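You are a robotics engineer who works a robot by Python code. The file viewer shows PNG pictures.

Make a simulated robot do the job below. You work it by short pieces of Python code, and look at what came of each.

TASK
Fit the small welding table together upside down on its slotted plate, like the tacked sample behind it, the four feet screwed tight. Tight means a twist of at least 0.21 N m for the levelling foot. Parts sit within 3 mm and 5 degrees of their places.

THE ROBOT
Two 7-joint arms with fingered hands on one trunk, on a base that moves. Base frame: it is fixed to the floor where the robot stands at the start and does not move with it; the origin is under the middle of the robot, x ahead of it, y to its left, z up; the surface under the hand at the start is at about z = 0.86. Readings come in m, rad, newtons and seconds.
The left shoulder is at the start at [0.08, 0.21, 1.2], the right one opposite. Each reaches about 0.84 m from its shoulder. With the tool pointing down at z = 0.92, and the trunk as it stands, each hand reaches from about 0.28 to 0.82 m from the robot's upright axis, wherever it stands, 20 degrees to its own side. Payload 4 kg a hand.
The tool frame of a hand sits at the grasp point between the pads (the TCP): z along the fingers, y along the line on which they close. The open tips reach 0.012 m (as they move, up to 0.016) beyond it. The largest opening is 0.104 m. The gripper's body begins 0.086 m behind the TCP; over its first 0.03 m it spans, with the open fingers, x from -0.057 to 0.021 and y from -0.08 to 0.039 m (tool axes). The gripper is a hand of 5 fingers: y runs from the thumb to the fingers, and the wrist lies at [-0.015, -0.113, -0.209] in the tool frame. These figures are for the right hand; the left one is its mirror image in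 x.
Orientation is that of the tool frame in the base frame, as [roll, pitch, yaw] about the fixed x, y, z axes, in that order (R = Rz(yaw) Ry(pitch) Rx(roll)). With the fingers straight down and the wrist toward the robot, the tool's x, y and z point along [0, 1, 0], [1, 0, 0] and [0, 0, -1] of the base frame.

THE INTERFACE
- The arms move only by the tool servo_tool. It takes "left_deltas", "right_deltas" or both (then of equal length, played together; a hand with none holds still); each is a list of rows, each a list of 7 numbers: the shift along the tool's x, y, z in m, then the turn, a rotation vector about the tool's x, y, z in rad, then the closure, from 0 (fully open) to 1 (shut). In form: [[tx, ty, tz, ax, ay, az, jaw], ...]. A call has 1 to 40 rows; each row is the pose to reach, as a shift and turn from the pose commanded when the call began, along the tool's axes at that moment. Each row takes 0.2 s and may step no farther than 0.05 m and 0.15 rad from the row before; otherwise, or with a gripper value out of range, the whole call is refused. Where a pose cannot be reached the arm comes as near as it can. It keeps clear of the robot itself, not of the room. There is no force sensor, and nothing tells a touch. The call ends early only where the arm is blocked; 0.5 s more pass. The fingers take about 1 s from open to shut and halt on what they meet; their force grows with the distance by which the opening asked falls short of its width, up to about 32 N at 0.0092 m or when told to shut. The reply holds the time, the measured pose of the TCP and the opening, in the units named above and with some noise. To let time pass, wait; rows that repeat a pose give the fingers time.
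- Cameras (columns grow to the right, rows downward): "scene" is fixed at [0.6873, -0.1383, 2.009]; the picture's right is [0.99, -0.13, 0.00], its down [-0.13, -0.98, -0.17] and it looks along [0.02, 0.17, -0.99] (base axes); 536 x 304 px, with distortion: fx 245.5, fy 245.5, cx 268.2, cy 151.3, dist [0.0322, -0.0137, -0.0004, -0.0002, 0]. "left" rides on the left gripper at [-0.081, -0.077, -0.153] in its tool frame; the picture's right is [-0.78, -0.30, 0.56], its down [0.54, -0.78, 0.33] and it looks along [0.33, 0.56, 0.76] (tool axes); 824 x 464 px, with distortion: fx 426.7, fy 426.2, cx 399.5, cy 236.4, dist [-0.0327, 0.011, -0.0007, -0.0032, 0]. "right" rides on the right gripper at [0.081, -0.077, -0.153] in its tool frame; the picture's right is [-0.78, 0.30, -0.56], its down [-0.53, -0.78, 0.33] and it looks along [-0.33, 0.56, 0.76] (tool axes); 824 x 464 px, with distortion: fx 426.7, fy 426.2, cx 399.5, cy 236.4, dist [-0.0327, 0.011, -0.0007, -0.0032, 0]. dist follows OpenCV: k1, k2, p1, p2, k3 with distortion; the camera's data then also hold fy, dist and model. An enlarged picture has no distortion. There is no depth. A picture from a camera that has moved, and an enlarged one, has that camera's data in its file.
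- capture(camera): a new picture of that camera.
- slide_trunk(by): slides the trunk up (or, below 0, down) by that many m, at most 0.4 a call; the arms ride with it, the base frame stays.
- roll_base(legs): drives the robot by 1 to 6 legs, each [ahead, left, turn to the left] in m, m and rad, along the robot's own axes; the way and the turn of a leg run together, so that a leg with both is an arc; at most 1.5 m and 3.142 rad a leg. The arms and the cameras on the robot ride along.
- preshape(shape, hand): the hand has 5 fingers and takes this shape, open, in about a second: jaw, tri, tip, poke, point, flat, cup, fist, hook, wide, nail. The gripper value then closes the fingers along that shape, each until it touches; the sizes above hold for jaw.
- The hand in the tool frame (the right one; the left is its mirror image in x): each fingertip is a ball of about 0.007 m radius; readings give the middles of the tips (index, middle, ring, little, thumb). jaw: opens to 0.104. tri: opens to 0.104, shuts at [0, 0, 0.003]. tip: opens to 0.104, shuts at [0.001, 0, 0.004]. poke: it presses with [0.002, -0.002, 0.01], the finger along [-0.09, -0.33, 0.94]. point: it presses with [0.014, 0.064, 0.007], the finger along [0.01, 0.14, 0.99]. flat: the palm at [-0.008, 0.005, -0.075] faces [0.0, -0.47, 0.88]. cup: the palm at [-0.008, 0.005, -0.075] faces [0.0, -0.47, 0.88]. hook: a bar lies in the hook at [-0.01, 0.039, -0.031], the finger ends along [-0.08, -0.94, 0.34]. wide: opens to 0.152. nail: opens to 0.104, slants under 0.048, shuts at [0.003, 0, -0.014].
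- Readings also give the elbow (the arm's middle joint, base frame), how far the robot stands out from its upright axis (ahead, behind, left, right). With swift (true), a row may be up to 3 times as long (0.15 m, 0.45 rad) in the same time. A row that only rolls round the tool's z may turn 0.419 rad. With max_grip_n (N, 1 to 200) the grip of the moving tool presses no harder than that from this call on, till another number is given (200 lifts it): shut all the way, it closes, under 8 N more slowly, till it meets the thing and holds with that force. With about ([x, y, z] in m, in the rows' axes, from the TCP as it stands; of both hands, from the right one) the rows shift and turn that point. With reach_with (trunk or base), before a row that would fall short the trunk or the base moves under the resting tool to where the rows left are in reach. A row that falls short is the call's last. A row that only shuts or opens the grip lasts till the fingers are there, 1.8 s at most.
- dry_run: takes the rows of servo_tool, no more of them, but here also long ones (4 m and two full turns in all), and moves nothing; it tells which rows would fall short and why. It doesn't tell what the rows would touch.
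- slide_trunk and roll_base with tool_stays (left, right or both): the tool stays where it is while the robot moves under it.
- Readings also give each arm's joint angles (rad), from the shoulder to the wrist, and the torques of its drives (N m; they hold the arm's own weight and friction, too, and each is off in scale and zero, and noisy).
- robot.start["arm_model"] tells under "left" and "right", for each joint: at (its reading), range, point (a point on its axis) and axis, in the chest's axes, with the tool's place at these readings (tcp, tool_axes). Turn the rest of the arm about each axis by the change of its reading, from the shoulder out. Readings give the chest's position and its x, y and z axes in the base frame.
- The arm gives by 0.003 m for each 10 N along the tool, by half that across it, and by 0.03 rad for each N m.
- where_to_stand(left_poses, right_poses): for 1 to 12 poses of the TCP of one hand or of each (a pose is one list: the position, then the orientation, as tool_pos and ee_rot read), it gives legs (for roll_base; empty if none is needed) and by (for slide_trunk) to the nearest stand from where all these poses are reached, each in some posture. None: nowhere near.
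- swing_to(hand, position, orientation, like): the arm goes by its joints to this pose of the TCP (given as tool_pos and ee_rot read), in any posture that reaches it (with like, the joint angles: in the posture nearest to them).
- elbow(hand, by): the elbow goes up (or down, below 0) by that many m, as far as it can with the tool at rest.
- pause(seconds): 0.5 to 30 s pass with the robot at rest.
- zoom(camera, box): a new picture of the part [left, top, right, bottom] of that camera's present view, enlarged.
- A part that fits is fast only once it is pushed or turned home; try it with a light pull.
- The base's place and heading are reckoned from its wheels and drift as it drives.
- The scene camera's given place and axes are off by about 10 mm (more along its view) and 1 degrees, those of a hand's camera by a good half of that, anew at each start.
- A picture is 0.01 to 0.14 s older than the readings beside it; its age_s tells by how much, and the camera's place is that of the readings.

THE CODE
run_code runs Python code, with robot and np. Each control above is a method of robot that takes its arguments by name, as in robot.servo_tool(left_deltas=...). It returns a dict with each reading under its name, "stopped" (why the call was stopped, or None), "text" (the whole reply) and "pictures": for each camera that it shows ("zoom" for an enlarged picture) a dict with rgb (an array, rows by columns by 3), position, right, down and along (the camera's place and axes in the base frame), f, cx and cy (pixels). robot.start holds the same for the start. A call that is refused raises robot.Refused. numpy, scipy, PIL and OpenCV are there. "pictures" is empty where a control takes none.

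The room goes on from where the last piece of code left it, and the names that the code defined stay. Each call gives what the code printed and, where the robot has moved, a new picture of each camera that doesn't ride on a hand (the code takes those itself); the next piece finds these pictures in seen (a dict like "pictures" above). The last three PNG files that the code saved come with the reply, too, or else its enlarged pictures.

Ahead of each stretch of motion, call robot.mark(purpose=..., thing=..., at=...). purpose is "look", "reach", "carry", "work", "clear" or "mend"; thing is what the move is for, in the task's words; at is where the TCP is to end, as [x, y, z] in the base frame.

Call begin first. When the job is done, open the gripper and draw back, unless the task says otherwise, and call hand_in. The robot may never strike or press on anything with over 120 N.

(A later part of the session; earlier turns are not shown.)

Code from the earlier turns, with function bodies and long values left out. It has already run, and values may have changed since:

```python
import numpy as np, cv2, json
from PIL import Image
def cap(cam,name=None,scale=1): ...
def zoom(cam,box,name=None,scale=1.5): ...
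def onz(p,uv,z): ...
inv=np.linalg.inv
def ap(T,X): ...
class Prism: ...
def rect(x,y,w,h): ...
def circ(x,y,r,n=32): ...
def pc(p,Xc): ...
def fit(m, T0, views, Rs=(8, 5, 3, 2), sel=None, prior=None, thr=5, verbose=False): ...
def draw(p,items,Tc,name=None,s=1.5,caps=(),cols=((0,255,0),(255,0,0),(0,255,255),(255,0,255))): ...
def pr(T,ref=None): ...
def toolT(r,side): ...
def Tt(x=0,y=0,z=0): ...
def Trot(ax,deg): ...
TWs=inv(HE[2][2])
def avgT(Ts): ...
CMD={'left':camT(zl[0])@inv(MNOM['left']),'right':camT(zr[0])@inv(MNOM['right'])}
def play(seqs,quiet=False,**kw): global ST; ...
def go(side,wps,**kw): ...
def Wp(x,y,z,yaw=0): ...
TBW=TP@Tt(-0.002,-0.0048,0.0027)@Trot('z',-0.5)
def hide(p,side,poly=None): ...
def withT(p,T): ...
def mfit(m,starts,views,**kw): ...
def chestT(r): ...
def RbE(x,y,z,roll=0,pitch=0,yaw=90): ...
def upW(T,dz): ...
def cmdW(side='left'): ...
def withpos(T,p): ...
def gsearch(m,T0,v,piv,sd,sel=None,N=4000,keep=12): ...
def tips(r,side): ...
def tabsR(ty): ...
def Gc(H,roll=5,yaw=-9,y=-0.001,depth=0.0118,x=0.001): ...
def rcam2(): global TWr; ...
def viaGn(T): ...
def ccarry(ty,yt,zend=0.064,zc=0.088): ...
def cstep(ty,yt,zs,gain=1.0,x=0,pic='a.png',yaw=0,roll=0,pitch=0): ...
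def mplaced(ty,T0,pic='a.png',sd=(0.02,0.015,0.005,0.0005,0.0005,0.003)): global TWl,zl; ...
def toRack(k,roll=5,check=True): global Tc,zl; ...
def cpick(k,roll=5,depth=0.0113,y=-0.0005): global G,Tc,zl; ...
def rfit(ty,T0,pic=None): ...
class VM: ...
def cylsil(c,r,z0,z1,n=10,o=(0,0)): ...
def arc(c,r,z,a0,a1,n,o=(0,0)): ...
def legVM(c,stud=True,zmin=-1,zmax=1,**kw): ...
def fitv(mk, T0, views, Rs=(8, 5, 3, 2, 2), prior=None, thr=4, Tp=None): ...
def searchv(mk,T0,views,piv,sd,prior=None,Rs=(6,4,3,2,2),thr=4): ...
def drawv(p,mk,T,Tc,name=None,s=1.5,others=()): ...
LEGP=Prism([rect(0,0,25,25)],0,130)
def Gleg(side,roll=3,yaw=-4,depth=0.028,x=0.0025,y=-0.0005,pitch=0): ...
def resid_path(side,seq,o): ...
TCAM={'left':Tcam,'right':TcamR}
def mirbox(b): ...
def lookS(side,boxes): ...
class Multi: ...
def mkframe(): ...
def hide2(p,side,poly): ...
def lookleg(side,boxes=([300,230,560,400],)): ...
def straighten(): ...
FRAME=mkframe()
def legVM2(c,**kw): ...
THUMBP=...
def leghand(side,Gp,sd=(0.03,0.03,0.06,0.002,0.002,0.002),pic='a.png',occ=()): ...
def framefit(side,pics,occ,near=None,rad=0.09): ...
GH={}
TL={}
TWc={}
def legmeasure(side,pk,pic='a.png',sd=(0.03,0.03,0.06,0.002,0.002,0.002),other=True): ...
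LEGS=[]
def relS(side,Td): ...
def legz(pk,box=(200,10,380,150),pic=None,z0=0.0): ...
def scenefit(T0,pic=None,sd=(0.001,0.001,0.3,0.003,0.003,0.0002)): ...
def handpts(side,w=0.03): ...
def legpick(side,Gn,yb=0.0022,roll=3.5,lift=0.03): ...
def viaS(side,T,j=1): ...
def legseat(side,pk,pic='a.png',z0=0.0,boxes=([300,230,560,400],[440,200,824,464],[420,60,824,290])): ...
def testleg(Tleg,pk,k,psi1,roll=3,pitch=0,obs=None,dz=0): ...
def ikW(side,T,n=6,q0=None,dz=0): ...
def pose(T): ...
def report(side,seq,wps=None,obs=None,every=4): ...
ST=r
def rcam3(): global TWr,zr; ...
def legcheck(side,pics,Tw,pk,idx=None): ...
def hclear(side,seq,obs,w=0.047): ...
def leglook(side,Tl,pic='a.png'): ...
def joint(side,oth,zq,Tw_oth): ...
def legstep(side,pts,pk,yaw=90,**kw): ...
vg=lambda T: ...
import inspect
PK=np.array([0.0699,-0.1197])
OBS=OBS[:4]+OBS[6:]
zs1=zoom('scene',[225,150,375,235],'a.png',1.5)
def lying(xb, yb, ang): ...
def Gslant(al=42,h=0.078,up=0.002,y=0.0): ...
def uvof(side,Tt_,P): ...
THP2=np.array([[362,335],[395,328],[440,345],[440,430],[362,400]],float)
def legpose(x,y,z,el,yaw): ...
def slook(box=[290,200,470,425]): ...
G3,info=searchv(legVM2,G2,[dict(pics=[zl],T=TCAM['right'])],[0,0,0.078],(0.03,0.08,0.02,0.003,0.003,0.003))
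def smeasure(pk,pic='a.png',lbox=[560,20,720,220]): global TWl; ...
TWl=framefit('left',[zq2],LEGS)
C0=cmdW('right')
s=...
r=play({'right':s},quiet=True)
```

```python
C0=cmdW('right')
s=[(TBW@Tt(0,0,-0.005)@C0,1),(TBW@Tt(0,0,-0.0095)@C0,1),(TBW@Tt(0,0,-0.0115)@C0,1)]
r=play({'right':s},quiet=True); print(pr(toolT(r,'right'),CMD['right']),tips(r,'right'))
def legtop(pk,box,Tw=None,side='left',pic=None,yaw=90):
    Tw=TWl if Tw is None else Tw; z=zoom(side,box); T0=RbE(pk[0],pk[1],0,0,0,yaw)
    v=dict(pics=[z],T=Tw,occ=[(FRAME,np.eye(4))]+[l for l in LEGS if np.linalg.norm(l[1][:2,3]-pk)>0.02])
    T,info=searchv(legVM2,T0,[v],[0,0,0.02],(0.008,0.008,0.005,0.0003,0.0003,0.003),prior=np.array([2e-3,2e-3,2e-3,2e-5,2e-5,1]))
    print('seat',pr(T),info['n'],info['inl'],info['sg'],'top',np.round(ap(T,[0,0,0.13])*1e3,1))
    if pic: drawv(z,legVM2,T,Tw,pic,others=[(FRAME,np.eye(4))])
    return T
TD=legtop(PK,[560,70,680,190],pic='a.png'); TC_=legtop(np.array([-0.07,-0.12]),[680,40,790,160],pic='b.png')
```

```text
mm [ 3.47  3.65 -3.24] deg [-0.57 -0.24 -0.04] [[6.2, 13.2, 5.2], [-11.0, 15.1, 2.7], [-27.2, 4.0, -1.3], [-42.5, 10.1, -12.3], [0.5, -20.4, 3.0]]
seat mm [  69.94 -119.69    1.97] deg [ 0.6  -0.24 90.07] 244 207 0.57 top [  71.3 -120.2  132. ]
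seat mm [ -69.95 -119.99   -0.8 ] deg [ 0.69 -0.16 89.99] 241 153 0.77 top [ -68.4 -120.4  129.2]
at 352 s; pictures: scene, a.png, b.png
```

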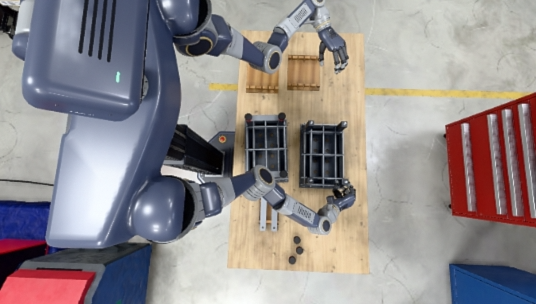

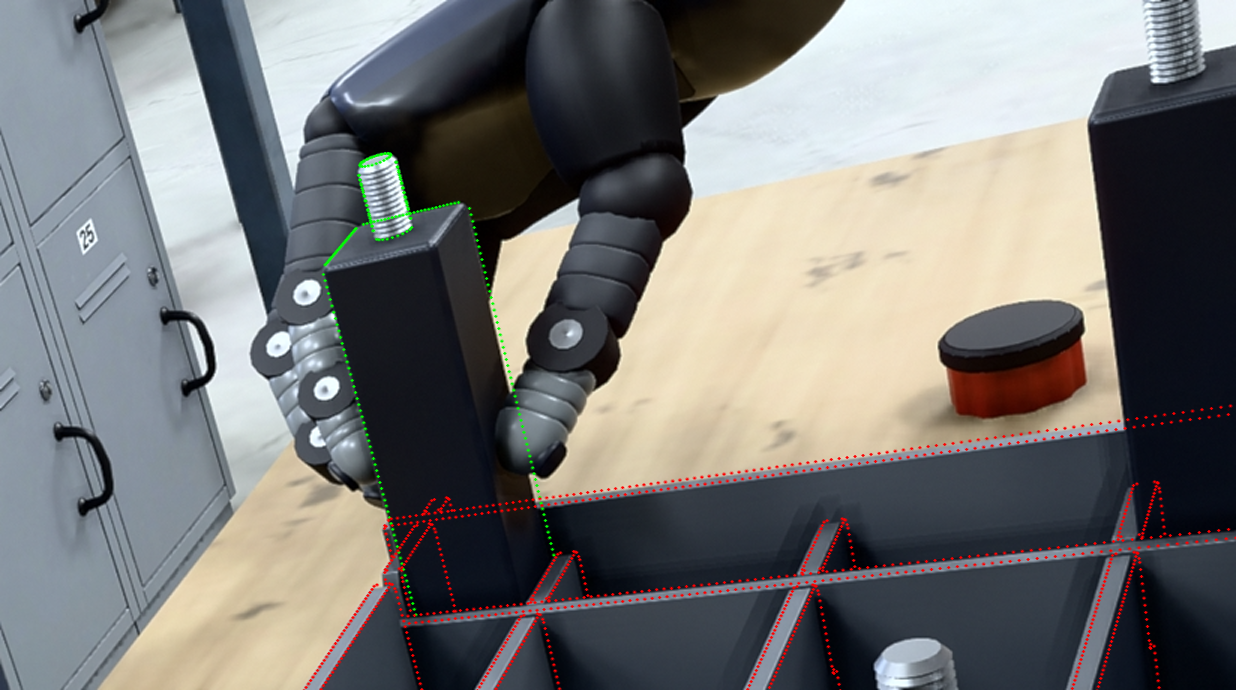

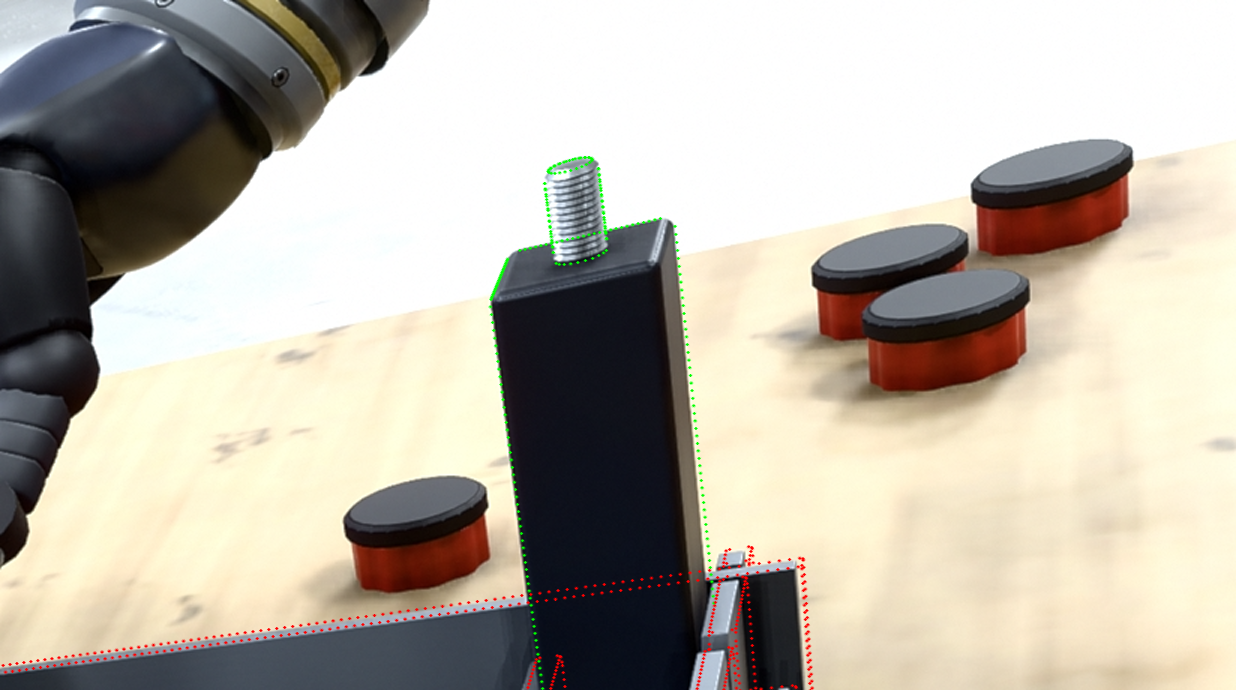

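```python
C1=TBW@Tt(0,0,0.0035)@cmdW('right')
r=play({'right':[(C1,1),(C1,0.6)]},quiet=True); print(pr(toolT(r,'right'),CMD['right']),tips(r,'right'))
zq2=zoom('left',[490,110,790,380]); TWl=framefit('left',[zq2],LEGS+[(LEGP,RbE(PK[0],PK[1],0))])
TD=legtop(PK,[560,70,680,190],pic='a.png'); TC_=legtop(np.array([-0.07,-0.12]),[680,40,790,160],pic='b.png')
```

```text
mm [ 0.3   0.39 -2.03] deg [-0.46 -0.13  0.26] [[6.0, 28.2, 4.4], [-10.6, 28.4, 4.0], [-28.1, 28.6, -0.7], [-43.6, 30.2, -12.3], [-0.7, -28.8, 2.4]]
frame mm [ 2.14  4.14 -1.23] deg [ 0.41 -0.04  0.51] 3670 3325 0.38 [0.13 0.18 0.07 0.01 0.04 0.03]
seat mm [  69.94 -119.68   -0.25] deg [ 0.11 -0.23 90.13] 257 237 0.4 top [  70.2 -120.2  129.8]
seat mm [ -70.04 -120.01   -0.28] deg [ 0.11 -0.29 90.55] 255 219 0.28 top [ -69.8 -120.7  129.7]
at 355 s; pictures: scene, a.png, b.png
```

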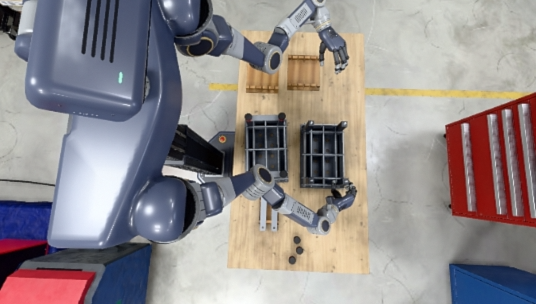

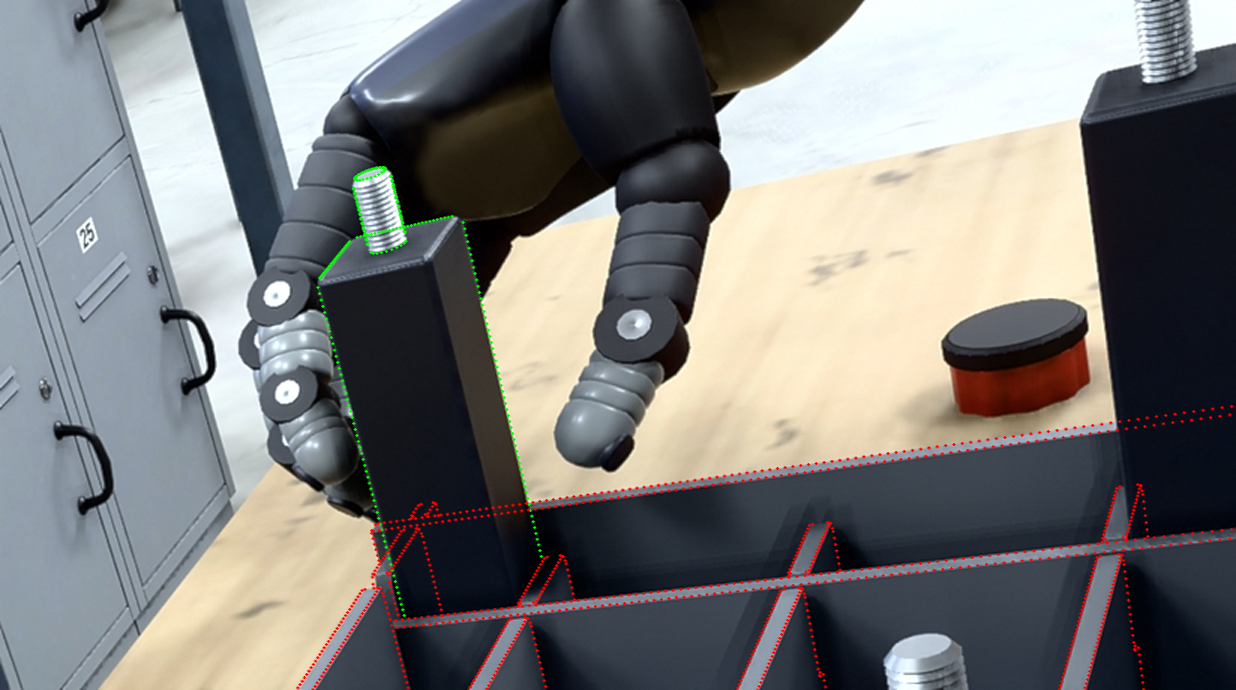

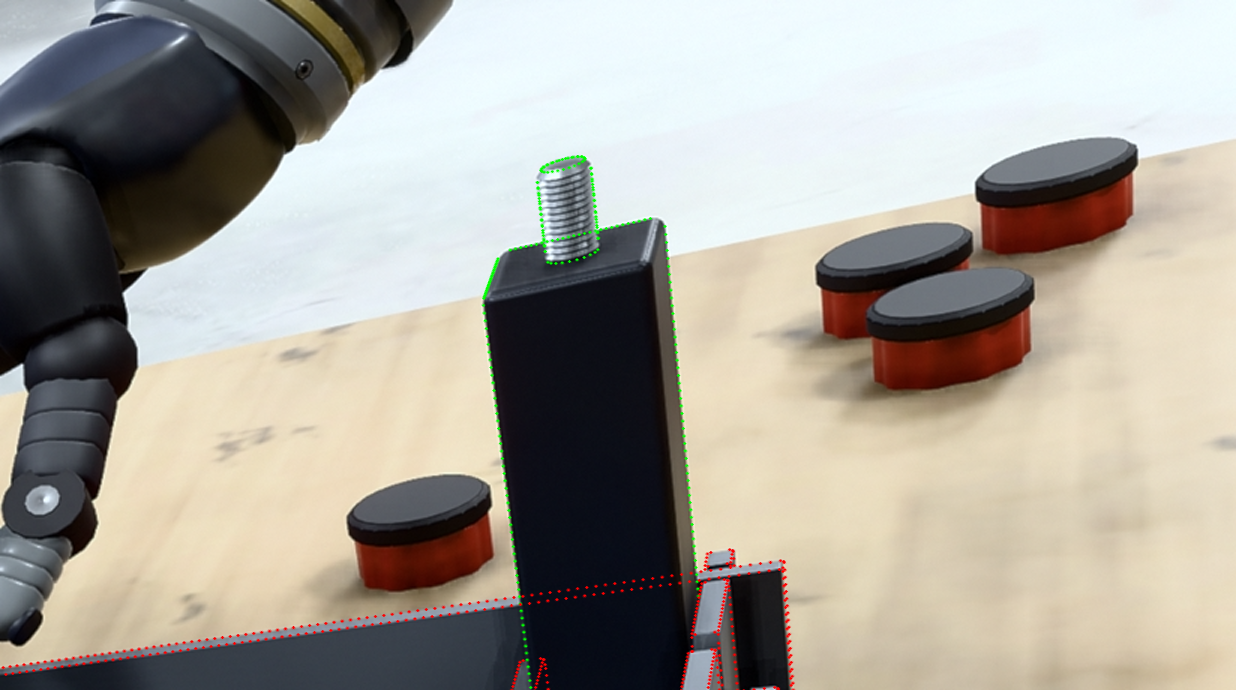

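```python
LEGS=LEGS+[(LEGP,RbE(0.07,-0.1198,0))]; OBS=OBS+[np.array([0.07,-0.12,0.14])]
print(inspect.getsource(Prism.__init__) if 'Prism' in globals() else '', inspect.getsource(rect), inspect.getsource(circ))
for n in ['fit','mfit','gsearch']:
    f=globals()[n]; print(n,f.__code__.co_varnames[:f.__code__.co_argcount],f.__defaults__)
zsS=zoom('scene',[245,182,295,240],'a.png',1.5)
Tch=chestT(ST)
wR=[(TBW@Tt(0,-0.055,0.045)@cmdW('right'),0.5),(TBW@Wp(-0.08,-0.25,0.16,0)@Trot('y',20),0.3),(TBW@Wp(-0.211,-0.26,0.085,0),0.0)]
print(pr(cmdW('right')),pr(Wp(-0.08,-0.25,0.16,0)@Trot('y',20)))
sR=go('right',wR,v=0.04,acc=0.014)
oR=report('right',sR,wR,obs=OBS,every=2); print(hclear('right',sR,OBS,w=0.05))
```

```text
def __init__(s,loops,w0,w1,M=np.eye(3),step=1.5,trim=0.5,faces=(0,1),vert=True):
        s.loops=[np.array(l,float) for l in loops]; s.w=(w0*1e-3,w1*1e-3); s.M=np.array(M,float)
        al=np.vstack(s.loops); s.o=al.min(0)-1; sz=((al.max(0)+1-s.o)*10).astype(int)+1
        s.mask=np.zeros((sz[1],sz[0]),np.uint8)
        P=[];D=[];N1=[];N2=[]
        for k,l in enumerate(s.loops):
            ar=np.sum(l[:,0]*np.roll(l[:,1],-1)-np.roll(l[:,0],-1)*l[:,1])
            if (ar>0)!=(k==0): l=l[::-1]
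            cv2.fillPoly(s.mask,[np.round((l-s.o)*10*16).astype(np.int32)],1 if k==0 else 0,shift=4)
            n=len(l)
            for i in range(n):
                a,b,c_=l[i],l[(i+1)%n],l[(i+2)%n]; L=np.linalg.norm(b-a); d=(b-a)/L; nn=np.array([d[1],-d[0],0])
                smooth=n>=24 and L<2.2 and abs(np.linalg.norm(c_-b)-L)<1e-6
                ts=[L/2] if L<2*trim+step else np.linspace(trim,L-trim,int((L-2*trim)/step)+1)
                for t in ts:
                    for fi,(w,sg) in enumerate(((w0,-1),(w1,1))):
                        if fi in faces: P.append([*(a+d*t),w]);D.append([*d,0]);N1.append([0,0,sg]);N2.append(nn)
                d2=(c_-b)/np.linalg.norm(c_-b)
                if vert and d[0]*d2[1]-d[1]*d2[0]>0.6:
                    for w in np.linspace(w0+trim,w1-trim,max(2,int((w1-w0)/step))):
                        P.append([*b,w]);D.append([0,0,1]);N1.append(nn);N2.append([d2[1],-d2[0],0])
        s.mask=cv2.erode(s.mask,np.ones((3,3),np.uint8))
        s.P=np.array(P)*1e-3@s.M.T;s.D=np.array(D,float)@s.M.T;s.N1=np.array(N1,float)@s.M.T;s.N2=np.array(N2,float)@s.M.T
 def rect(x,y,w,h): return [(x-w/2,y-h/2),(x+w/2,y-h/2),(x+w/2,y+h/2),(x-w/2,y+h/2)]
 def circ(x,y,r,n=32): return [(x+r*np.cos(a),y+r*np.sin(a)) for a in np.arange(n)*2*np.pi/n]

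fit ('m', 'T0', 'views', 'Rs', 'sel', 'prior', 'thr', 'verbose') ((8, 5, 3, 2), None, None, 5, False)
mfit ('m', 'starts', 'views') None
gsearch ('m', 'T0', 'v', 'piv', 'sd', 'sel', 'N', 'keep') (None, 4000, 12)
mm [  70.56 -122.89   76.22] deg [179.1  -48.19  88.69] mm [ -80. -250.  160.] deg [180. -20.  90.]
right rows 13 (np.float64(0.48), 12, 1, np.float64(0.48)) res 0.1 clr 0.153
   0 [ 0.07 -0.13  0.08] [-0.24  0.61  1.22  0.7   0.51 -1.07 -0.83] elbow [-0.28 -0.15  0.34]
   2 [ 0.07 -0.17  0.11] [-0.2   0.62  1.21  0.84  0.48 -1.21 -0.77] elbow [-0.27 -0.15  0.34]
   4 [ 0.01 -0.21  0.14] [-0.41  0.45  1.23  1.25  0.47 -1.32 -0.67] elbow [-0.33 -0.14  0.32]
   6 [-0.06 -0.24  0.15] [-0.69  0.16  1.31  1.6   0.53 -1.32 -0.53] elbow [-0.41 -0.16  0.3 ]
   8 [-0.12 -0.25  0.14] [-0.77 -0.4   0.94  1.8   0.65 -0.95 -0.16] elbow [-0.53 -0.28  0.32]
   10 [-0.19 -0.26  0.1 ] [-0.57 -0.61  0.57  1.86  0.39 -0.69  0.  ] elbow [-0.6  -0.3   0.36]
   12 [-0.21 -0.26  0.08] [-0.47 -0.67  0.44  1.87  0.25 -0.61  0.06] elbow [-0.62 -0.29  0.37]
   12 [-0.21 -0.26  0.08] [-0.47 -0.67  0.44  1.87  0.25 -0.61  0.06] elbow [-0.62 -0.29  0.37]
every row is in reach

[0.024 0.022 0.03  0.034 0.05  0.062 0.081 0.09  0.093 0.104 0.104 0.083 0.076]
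at 355 s; pictures: scene, a.png
```

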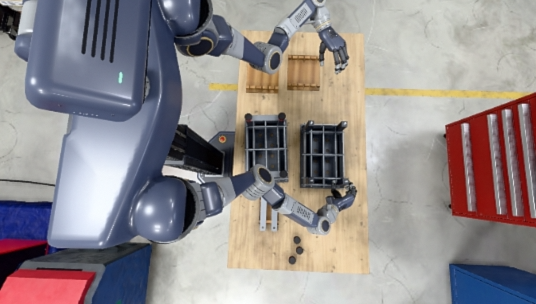

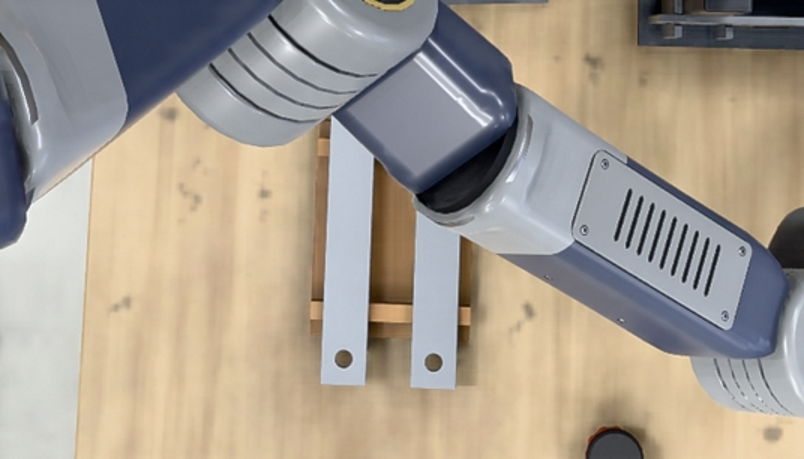

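```python
STRAP=Prism([rect(0,0,165,25),circ(70,0,4.75),circ(-70,0,4.75)],0,4)
wR=[(TBW@Tt(0,-0.055,0.045)@cmdW('right'),0.5),(TBW@Wp(-0.08,-0.25,0.155,0)@Trot('y',20),0.55),(TBW@Wp(-0.211,-0.26,0.07,0),0.66)]
sR=go('right',wR,v=0.04,acc=0.014,vend=0.009)
robot.mark(purpose='reach',thing='strap',at=[float(x) for x in (TBW@Wp(-0.211,-0.26,0.022,0))[:3,3]])
r=play({'right':sR})
pR=cap('right','a.png',1.5)
```

```text
t 359.3 right rows 14 err mm [ 0.26  1.87 -0.4 ] deg [-0.03  0.11  0.1 ] open 0.0358 elbowW [-0.611 -0.283  0.363] q [-0.44, -0.648, 0.422, 1.813, 0.253, -0.574, 0.023] chest 1.4604
at 359 s; pictures: scene, a.png
```

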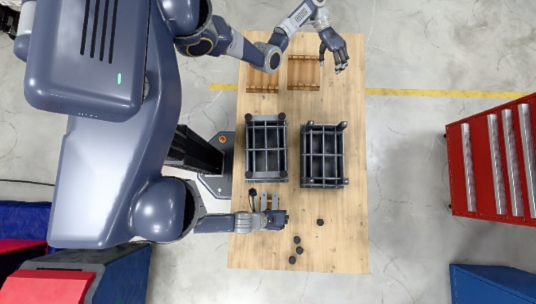

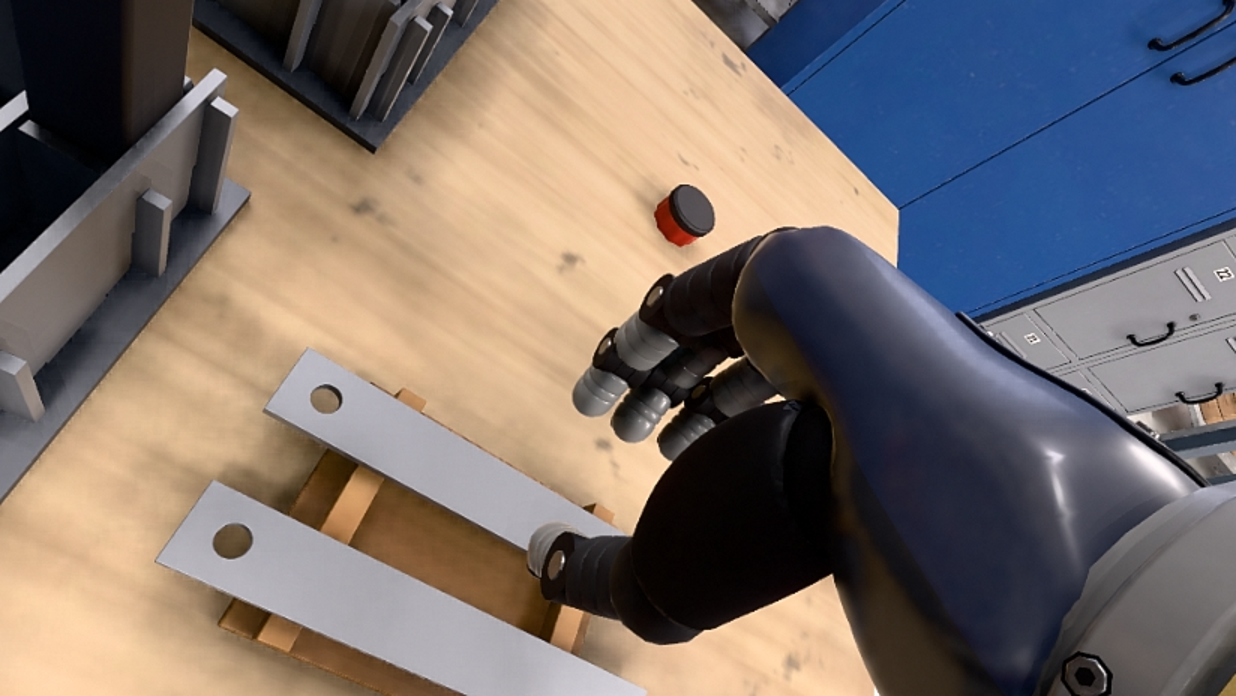

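```python
def rzoom(box,side='right',poly=THP2):
    z=hide2(zoom(side,box if side=='right' else mirbox(box)),side,THUMBP)
    q=np.array([[345,345],[395,338],[440,345],[440,430],[345,420]],float)
    if side=='left': q[:,0]=799-q[:,0]
    return hide(z,side,q)
z1=rzoom([90,215,440,464]); z2=rzoom([160,220,310,320])
TC=TCAM['right']
S0=[RbE(-0.211,-0.26,0.018,0,0,90),RbE(-0.261,-0.26,0.018,0,0,90)]
Gs_=[]
for k,S in enumerate(S0):
    Gp=inv(cmdW('right'))@S; v=dict(pics=[z1],T=TC)
    G,info=mfit(STRAP,gsearch(STRAP,Gp,v,np.zeros(3),(0.005,0.005,0.03,0.004,0.004,0.004))[:4]+[Gp],[v],Rs=(8,5,3,2,2))
    print(pr(G),info); print('W',pr(cmdW('right')@G)); Gs_.append(G)
draw(z1,[(STRAP,Gs_[0]),(STRAP,Gs_[1])],TC,'a.png',1.5); draw(z2,[(STRAP,Gs_[0])],TC,'b.png',1.5)
```

```text
mm [ 2.54  1.04 55.97] deg [-177.1    -0.18   -0.27] {'n': 253, 'inl': 231, 'sg': np.float64(0.09), 'sd': array([0.99, 1.01, 0.42, 0.01, 0.04, 0.08])}
W mm [-209.96 -257.46   14.03] deg [ 2.9   0.18 90.27]
mm [  1.94 -48.34  41.13] deg [146.37   0.51  -0.39] {'n': 225, 'inl': 204, 'sg': np.float64(0.16), 'sd': array([2.72, 1.39, 0.64, 0.01, 0.12, 0.23])}
W mm [-259.34 -258.06   28.87] deg [-33.63  -0.51  90.39]
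at 359 s; pictures: a.png, b.png
```

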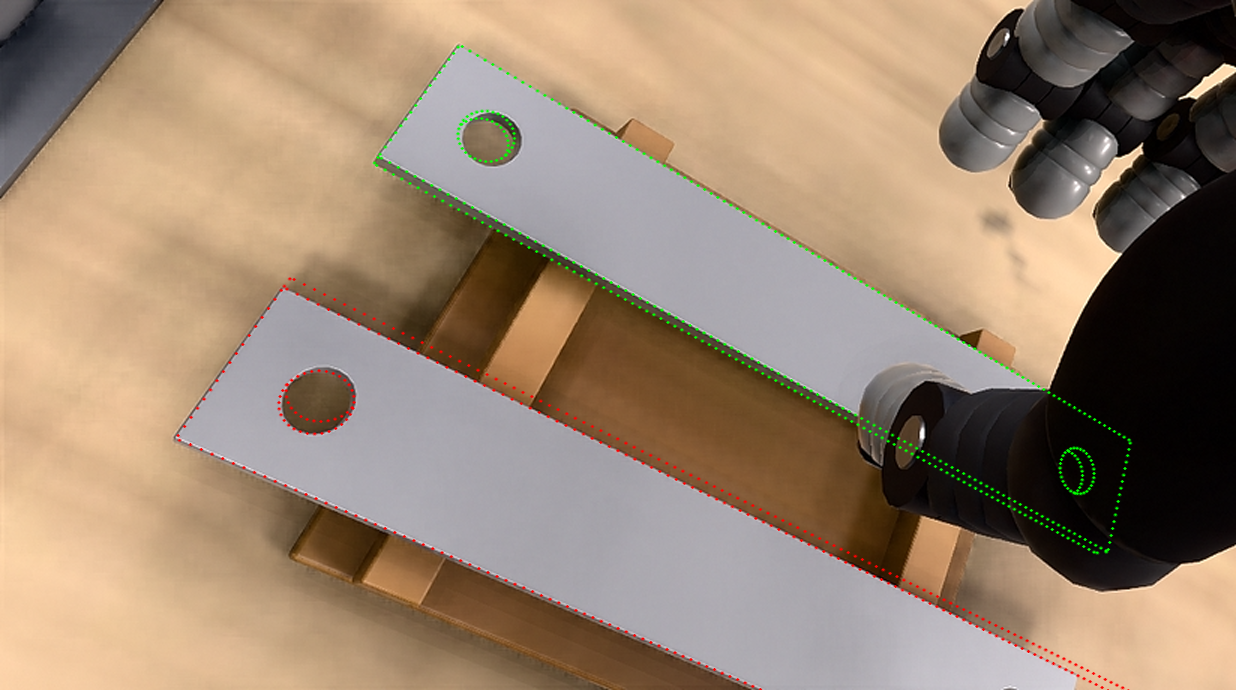

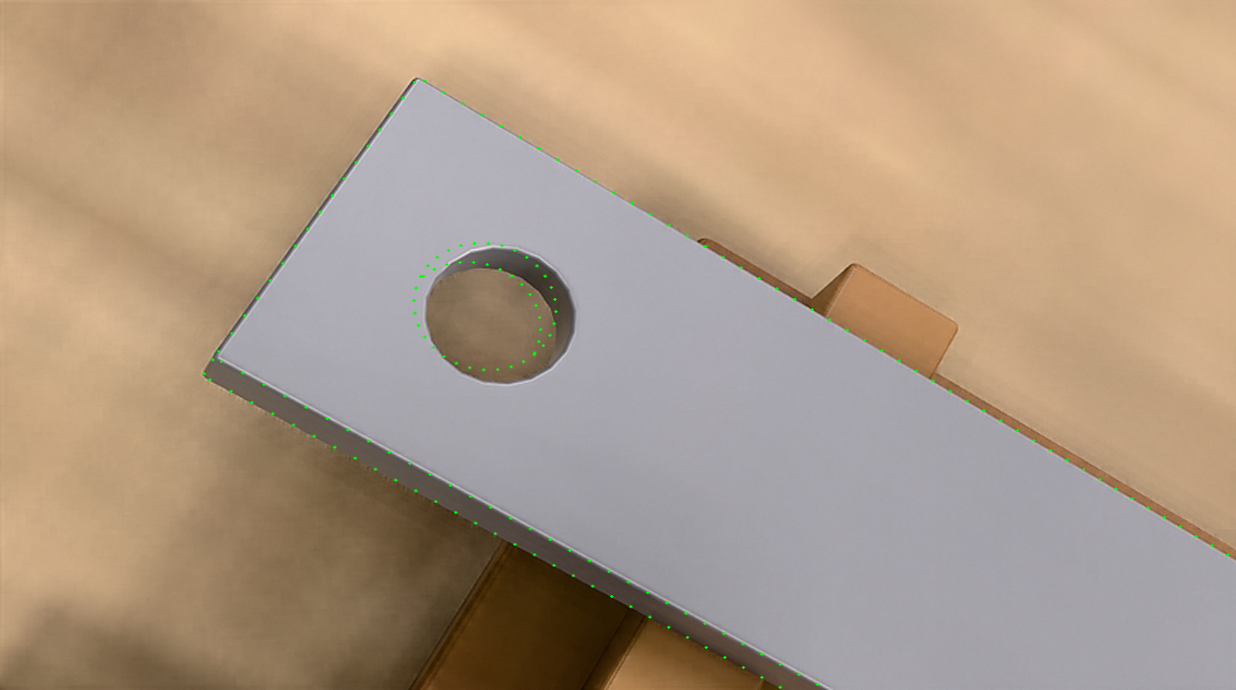

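```python
ps1=withT(zs1,TWs); ps2=withT(zsS,TWs)
def pix(p,uv,s=1.5): return (np.array(uv,float)+0.5)/s-0.5
print('holes top',np.round(onz(ps1,pix(ps1,[[209,244],[269.5,246.5]]),0.02)*1e3,1))
print('ends top',np.round(onz(ps1,pix(ps1,[[195,227],[224.5,228],[255,229],[284.5,230]]),0.02)*1e3,1))
print('holes bot',np.round(onz(ps2,pix(ps2,[[344,359],[433.5,362]]),0.02)*1e3,1))
print('ends bot',np.round(onz(ps2,pix(ps2,[[320.5,384],[365.5,385.5],[410,387],[455,388.5]]),0.02)*1e3,1))
pri=np.array([1e-3,1e-3,1,1,1,1])
for L,rr,th in [(165,4.75,4),(167,5,4),(168,5,4),(168,4.75,4),(168,5,3.5),(168,5,3),(169,5,4),(170,5,4)]:
    m=Prism([rect(0,0,L,25),circ(70,0,rr),circ(-70,0,rr)],0,th,step=0.8)
    Gp=inv(cmdW('right'))@RbE(-0.210,-0.2575-(L-165)/2e3,0.014+(4-th)/1e3,0,0,90.27)
    G,info=fit(m,Gp,[dict(pics=[z2,z1],T=TC)],Rs=(10,6,4,3,2),prior=np.array([1e-4,1e-4,1,1,1,1]))
    print(L,rr,th,pr(cmdW('right')@G),info['n'],info['inl'],info['sg'])
```

```text
holes top [[-260.2 -189.6   20. ]
 [-209.7 -189.9   20. ]]
ends top [[-272.5 -176.    20. ]
 [-247.8 -176.    20. ]
 [-222.3 -175.9   20. ]
 [-197.6 -175.8   20. ]]
holes bot [[-259.8 -328.8   20. ]
 [-210.3 -328.6   20. ]]
ends bot [[-272.3 -342.7   20. ]
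 [-247.4 -342.5   20. ]
 [-222.8 -342.5   20. ]
 [-197.9 -342.4   20. ]]
165 4.75 4 mm [-210.17 -257.49   14.5 ] deg [ 3.63 -0.   90.36] 696 658 0.2
167 5 4 mm [-210.27 -258.5    14.74] deg [ 3.79 -0.   90.36] 741 715 0.2
168 5 4 mm [-210.03 -258.97   14.17] deg [ 3.43 -0.   90.36] 736 677 0.21
168 4.75 4 mm [-210.1  -258.98   14.33] deg [ 3.53 -0.   90.36] 723 677 0.21
168 5 3.5 mm [-211.83 -259.09   19.21] deg [ 6.07 -0.   90.37] 698 652 0.2
168 5 3 mm [-207.95 -258.86   10.09] deg [ 0.    0.   90.34] 688 545 0.24
169 5 4 mm [-201.59 -259.     -5.07] deg [-17.25   0.01  90.33] 713 671 0.15
170 5 4 mm [-208.01 -259.86    9.22] deg [ 0.    0.   90.33] 708 615 0.32
at 359 s; pictures: none, as the robot has not moved
```

```python
z3=zoom('right',[95,310,215,395],'a.png',1.5); z4=zoom('right',[350,410,460,464],'b.png',1.5)
print(z3['rgb'].shape,z4['rgb'].shape)
```

```text
(460, 824, 3) (460, 824, 3)
at 359 s; pictures: a.png, b.png
```

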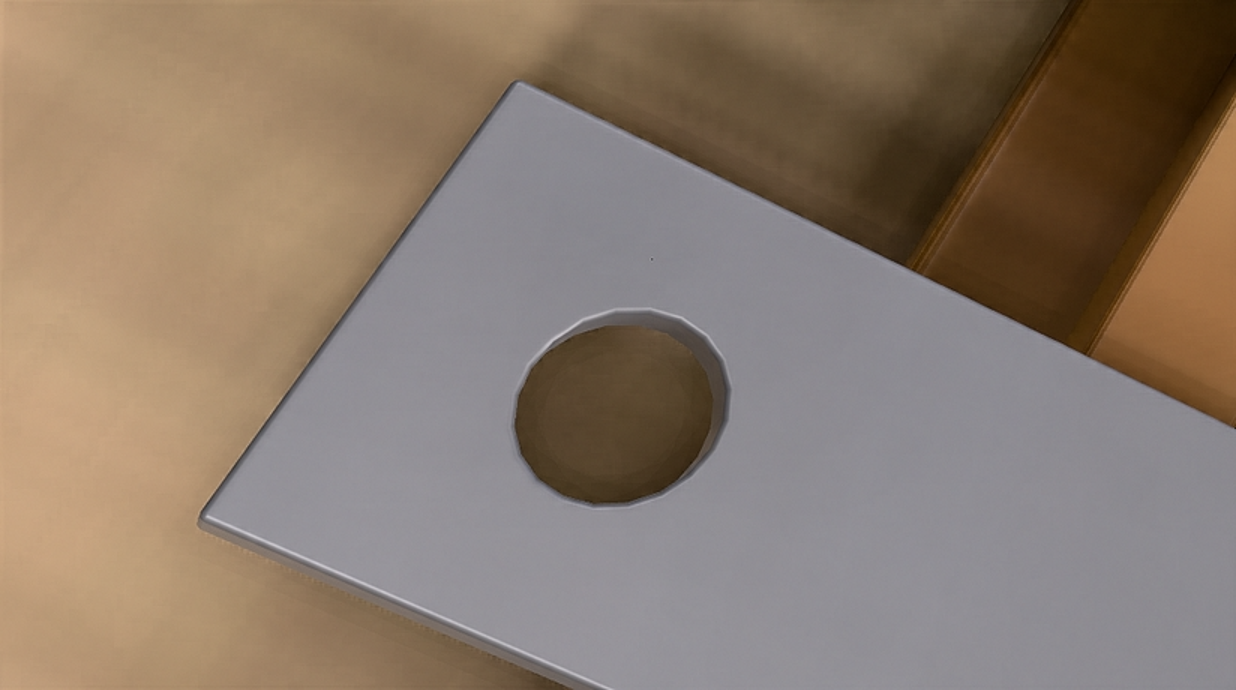

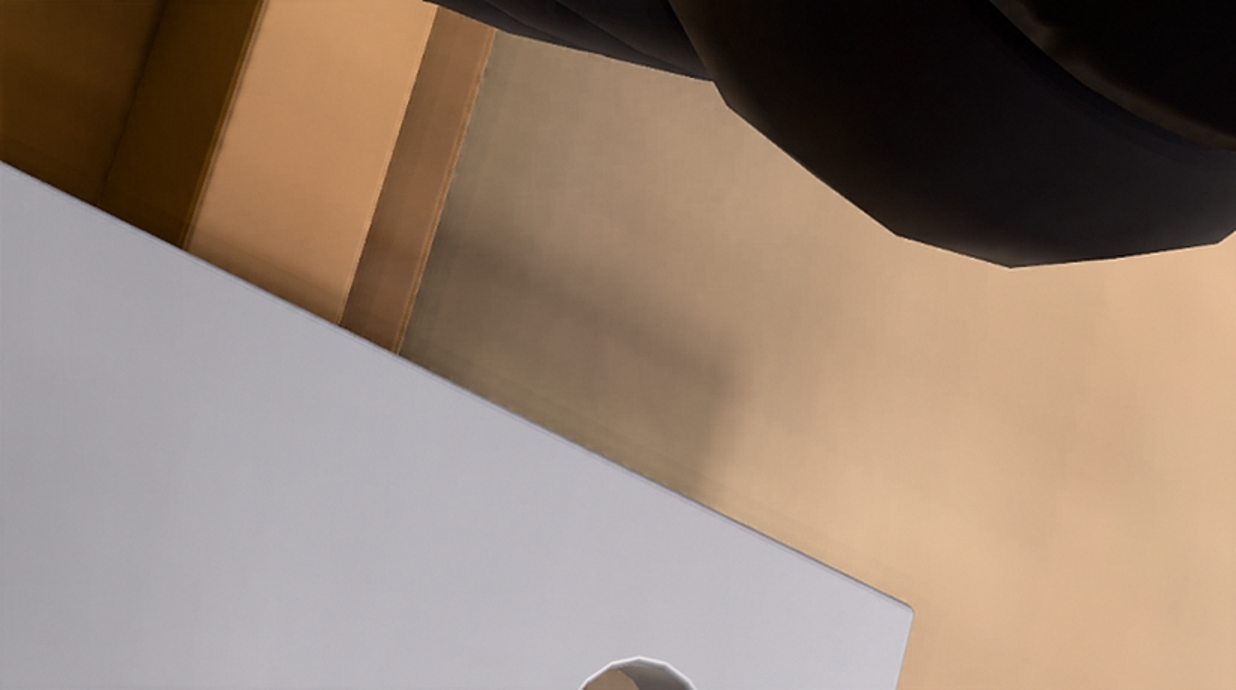

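```python
Tc=cmdW('right')@TC
a3=withT(z3,Tc); a4=withT(z4,Tc); a2=withT(z2,Tc)
for z in (0.012,0.015,0.018,0.021):
    A=onz(a3,pix(a3,[[516,77],[198,516],[622,408],[1236,429],[612,689]]),z)*1e3; B=onz(a4,pix(a4,[[916,609],[0,161]]),z)*1e3; Cc=onz(a2,pix(a2,[[415,76],[212,355],[500,315]]),z)*1e3
    e=(A[0,1]+A[1,1])/2-A[2,1]; Ltot=A[0,1]-B[0,1]
    print(z,'width %.2f end %.2f L %.2f holes %.2f'%(A[0,0]-A[1,0],e,Ltot,Ltot-2*e),'near hole',np.round(A[2,:2],1),'far strap hole',np.round(Cc[2,:2],1),'w %.2f'%(Cc[0,0]-Cc[1,0]))
print(pr(toolT(ST,'right'),CMD['right']))
```

```text
0.012 width 25.22 end 14.20 L 170.54 holes 142.15 near hole [-258.8 -189.2] far strap hole [-208.  -188.8] w 25.04
0.015 width 24.87 end 14.00 L 168.17 holes 140.17 near hole [-259.2 -189. ] far strap hole [-209.1 -188.7] w 24.69
0.018 width 24.52 end 13.80 L 165.80 holes 138.20 near hole [-259.6 -188.9] far strap hole [-210.2 -188.6] w 24.34
0.021 width 24.17 end 13.60 L 163.43 holes 136.22 near hole [-260.1 -188.8] far strap hole [-211.4 -188.5] w 23.99
mm [ 0.26  1.87 -0.4 ] deg [-0.03  0.11  0.1 ]
at 359 s; pictures: none, as the robot has not moved
```

```python
STRAP=Prism([rect(0,0,168,25),circ(70,0,5.0),circ(-70,0,5.0)],0,4,step=1.0)
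Tg=Wp(-0.2108,-0.2557,0.0145,0.3)
sR=go('right',[(TBW@upW(Tg,0.02),0.68),(TBW@Tg,0.68)],v=0.02,acc=0.009,vend=0.005,blend=0.01)
r=play({'right':sR}); print(tips(ST,'right'))
z1=rzoom([180,150,450,425]); 
Gp=inv(cmdW('right'))@RbE(-0.2091,-0.2587,0.0112,0,0,90.3)
G,info=fit(STRAP,Gp,[dict(pics=[z1],T=TC)],Rs=(14,10,6,4,3,2),prior=np.array([1e-6,1e-6,1,1,1,1])); print(pr(G),pr(Gp),info)
im=draw(z1,[(STRAP,G)],TC,None,1.5)
def ballsdraw(im,z,side,s=1.5,col=(255,0,0)):
    Xc=ap(inv(TCAM[side]),np.array(ST[side+'_fingertips']))
    for u,x in zip((pc(z,Xc)+0.5)*s-0.5,Xc): cv2.circle(im,tuple(int(a) for a in u),int(s*z['f']*0.007/x[2]),col,1,cv2.LINE_AA)
    return im
Image.fromarray(ballsdraw(im,z1,'right')).save('a.png')
```

```text
t 361.0 right rows 6 err mm [3.09 3.04 0.3 ] deg [ 0.03  0.11 -0.06] open 0.0347 elbowW [-0.593 -0.278  0.351] q [-0.449, -0.567, 0.391, 1.595, 0.236, -0.426, 0.005] chest 1.4604
[[6.4, 23.9, 3.4], [-11.0, 24.3, 4.1], [-28.2, 24.8, 0.5], [-42.1, 25.9, -12.2], [-0.5, -25.5, 3.4]]
mm [-4.54 -0.06  3.26] deg [-180.     -0.     -0.35] mm [-3.01  1.68  3.3 ] deg [180.   0.   0.] {'n': 374, 'inl': 348, 'sg': np.float64(0.42), 'sd': array([0.  , 0.  , 0.37, 0.02, 0.03, 0.05])}
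at 361 s; pictures: scene, a.png
```

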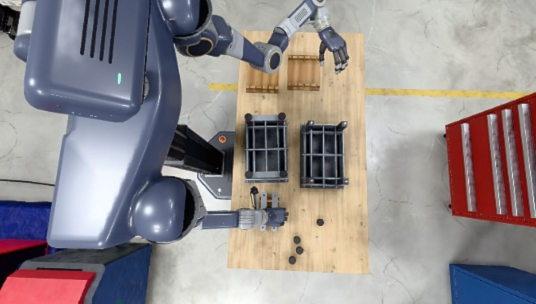

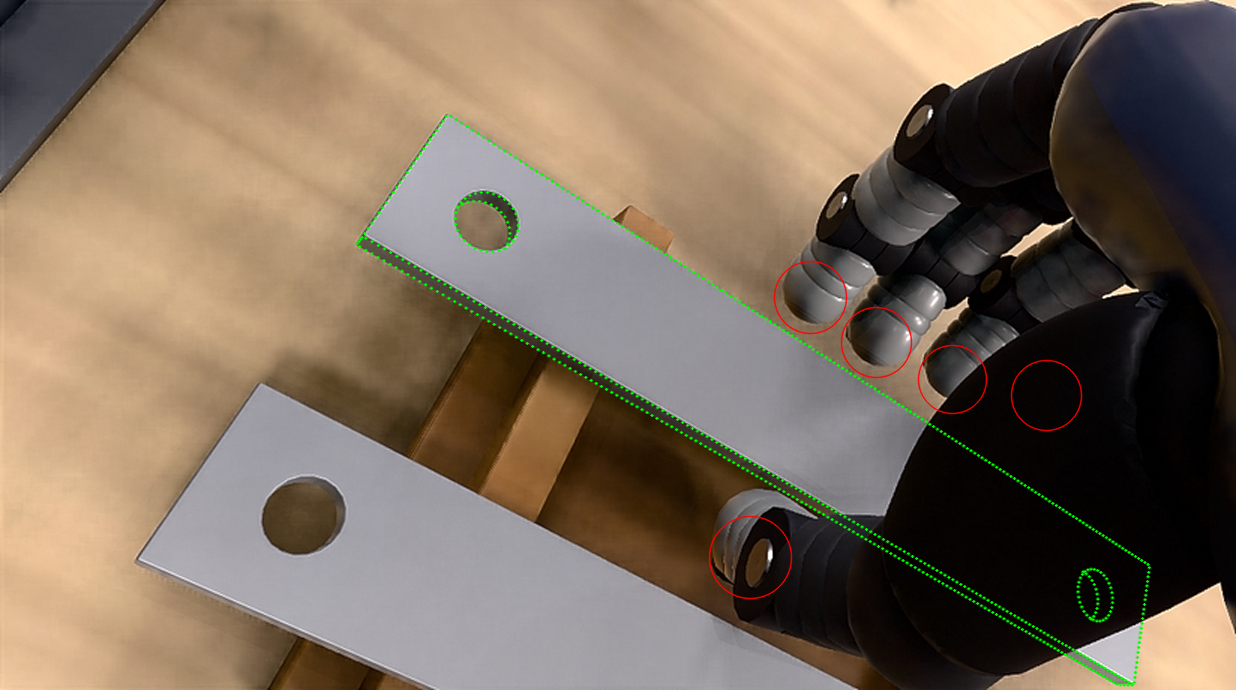

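```python
play({'right':[(CMD['right'],1)]},max_grip_n=10,quiet=True); print(tips(ST,'right'))
play({'right':go('right',[(upW(CMD['right'],0.028),1)],v=0.012,acc=0.006)},quiet=True); print(tips(ST,'right'))
def straphand(side,Gp,pic='a.png',occ=(),sd=(0.05,0.04,0.06,0.003,0.003,0.003)):
    z1=rzoom([190,150,460,425],side); z2=rzoom([430,360,560,450],side); TC=TCAM[side]
    v=dict(pics=[z1,z2],T=TC,occ=occ)
    G,info=mfit(STRAP,gsearch(STRAP,Gp,dict(pics=[z1],T=TC,occ=occ),np.zeros(3),sd)[:5]+[Gp],[v],Rs=(8,5,3,2,2)); print('strap in hand',pr(G),info['n'],info['inl'],info['sg'],info['sd'])
    if pic:
        Image.fromarray(np.hstack([draw(z1,[(STRAP,G)],TC,None,1.0),draw(z2,[(STRAP,G)],TC,None,1.0)])).save(pic)
    return G
G1=straphand('right',Tt(0,0.0015,0)@G)
```

```text
[[6.2, 17.7, 3.7], [-11.7, 16.6, 4.2], [-28.2, 16.7, 0.0], [-42.0, 15.1, -12.2], [0.7, -18.1, 2.5]]
[[6.2, 17.7, 3.7], [-11.7, 16.6, 4.2], [-28.2, 16.7, 0.0], [-42.1, 14.6, -11.9], [0.7, -18.1, 2.5]]
strap in hand mm [-3.39 -0.85 -0.8 ] deg [-176.25    1.72    3.74] 420 393 0.22 [1.34 0.8  0.46 0.01 0.05 0.08]
at 364 s; pictures: scene, a.png
```

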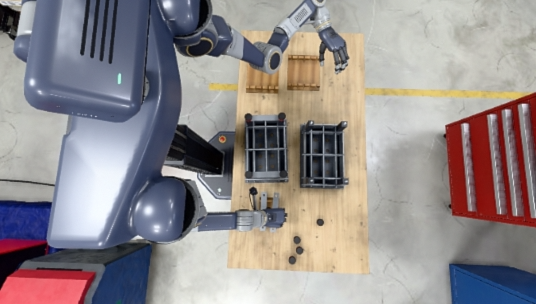

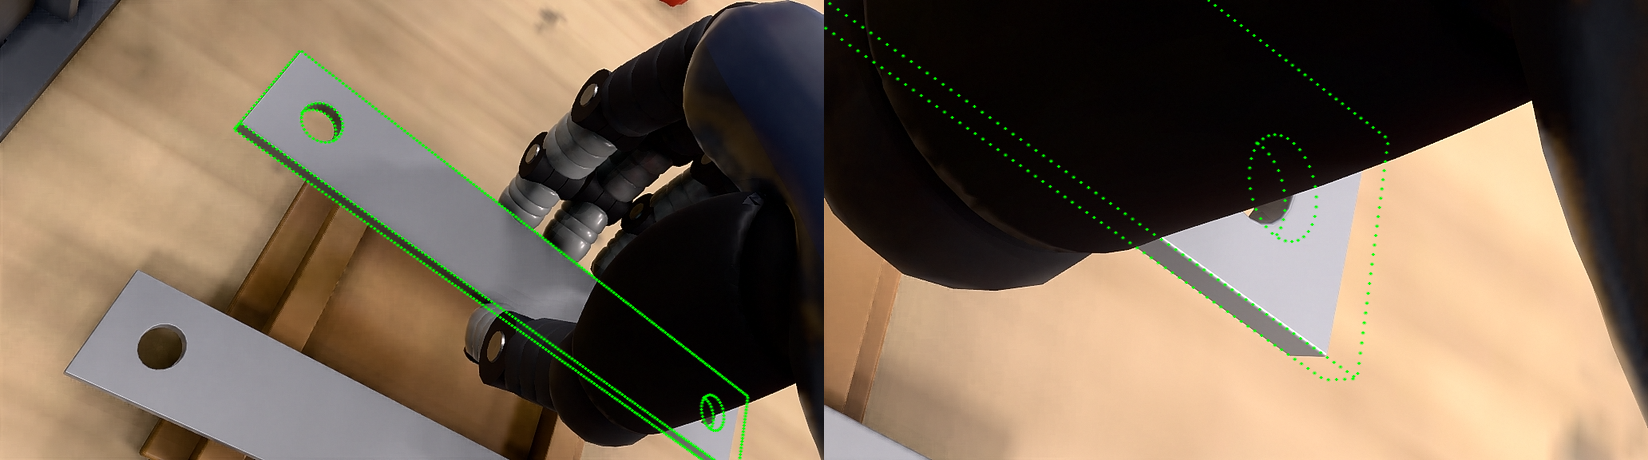

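```python
zf=cap('right'); Image.fromarray(np.asarray(zf['rgb']).astype(np.uint8)[200:464,300:640]).resize((1360,1056),Image.BICUBIC).save('a.png')
```

```text
at 364 s; pictures: a.png
```

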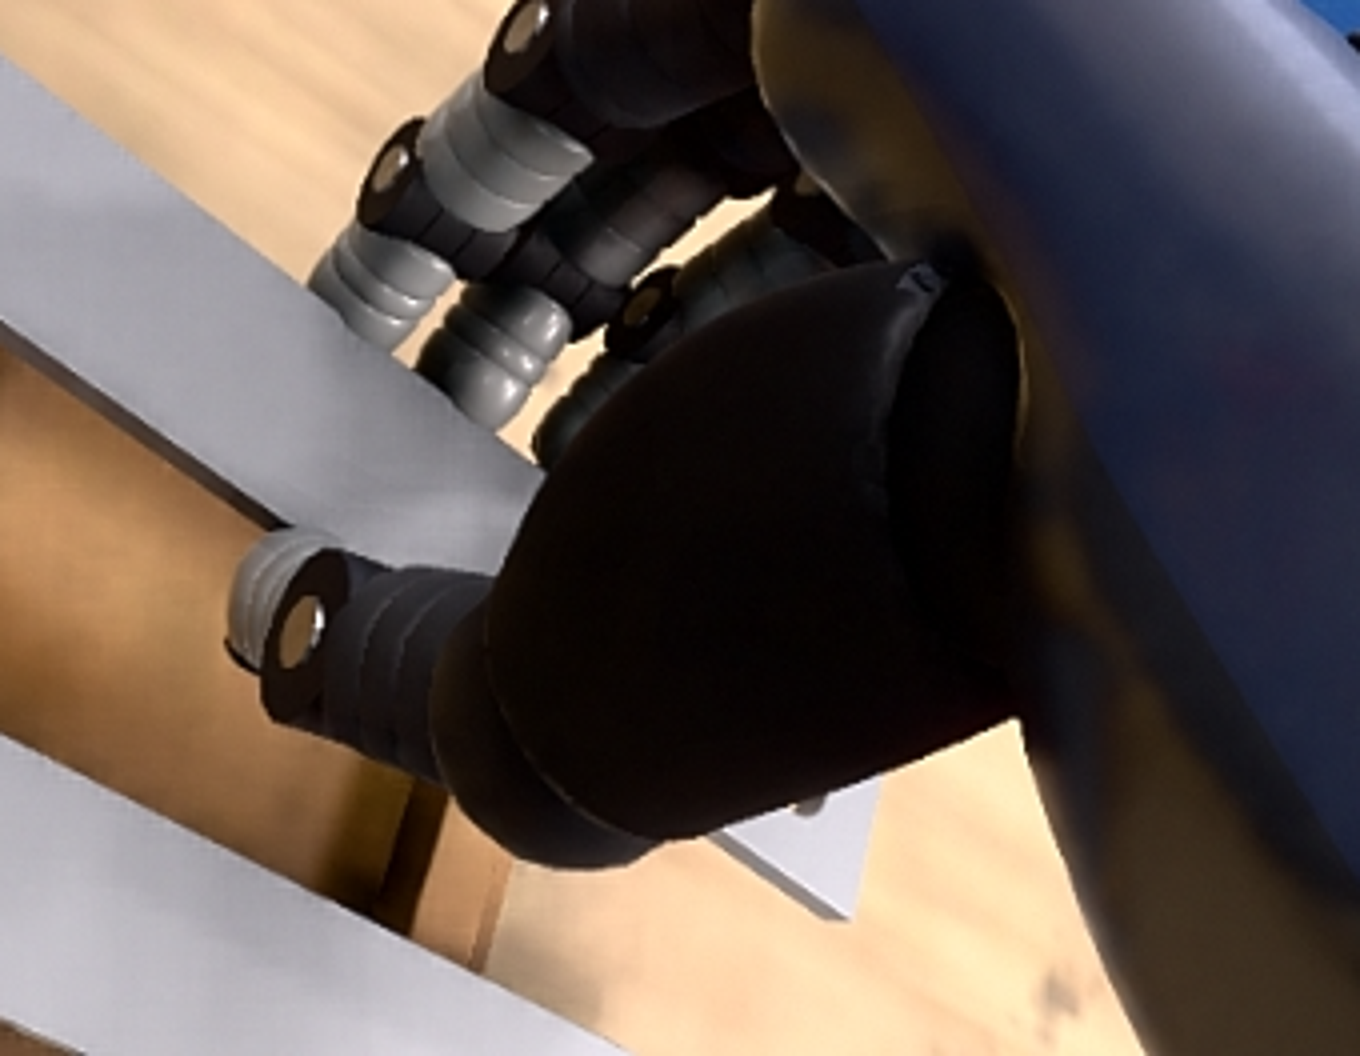

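```python
SP=np.array([(215,640),(225,555),(278,514),(340,530),(400,556),(486,560),(526,478),(596,386),(746,286),(872,248),(745,100),(745,-200),(2100,-200),(2100,1056),(1135,1056),(1012,730),(690,850),(662,854),(600,882),(518,874),(436,804),(328,749),(260,729)],float)/4+[300,200]
def szoom(side,box):
    q=SP.copy()
    if side=='left': q[:,0]=799-q[:,0]
    return hide(zoom(side,box if side=='right' else mirbox(box)),side,q)
def straphand(side,Gp,pic='a.png',occ=(),sd=(0.03,0.02,0.03,0.002,0.002,0.002)):
    z1=szoom(side,[190,150,460,425]); z2=szoom(side,[450,370,560,445]); TC=TCAM[side]
    v=dict(pics=[z1,z2],T=TC,occ=occ)
    G0,info=mfit(STRAP,gsearch(STRAP,Gp,dict(pics=[z1],T=TC,occ=occ),np.zeros(3),sd)[:3]+[Gp],[dict(pics=[z1],T=TC,occ=occ)],Rs=(8,5,3,2,2))
    st=[withpos(G0,TC[:3,3]+(G0[:3,3]-TC[:3,3])*k) for k in np.arange(0.98,1.041,0.005)]
    G,info=mfit(STRAP,st,[v],Rs=(8,5,3,2,2)); print('strap in hand',pr(G),info['n'],info['inl'],info['sg'],info['sd'])
    if pic: Image.fromarray(np.hstack([draw(z1,[(STRAP,G)],TC,None,1.0),draw(z2,[(STRAP,G)],TC,None,1.0)])).save(pic)
    return G
G1=straphand('right',G1)
```

```text
strap in hand mm [-3.34  0.64  1.82] deg [-177.72    2.41    3.37] 424 396 0.42 [2.94 1.88 0.98 0.03 0.1  0.14]
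at 364 s; pictures: a.png
```

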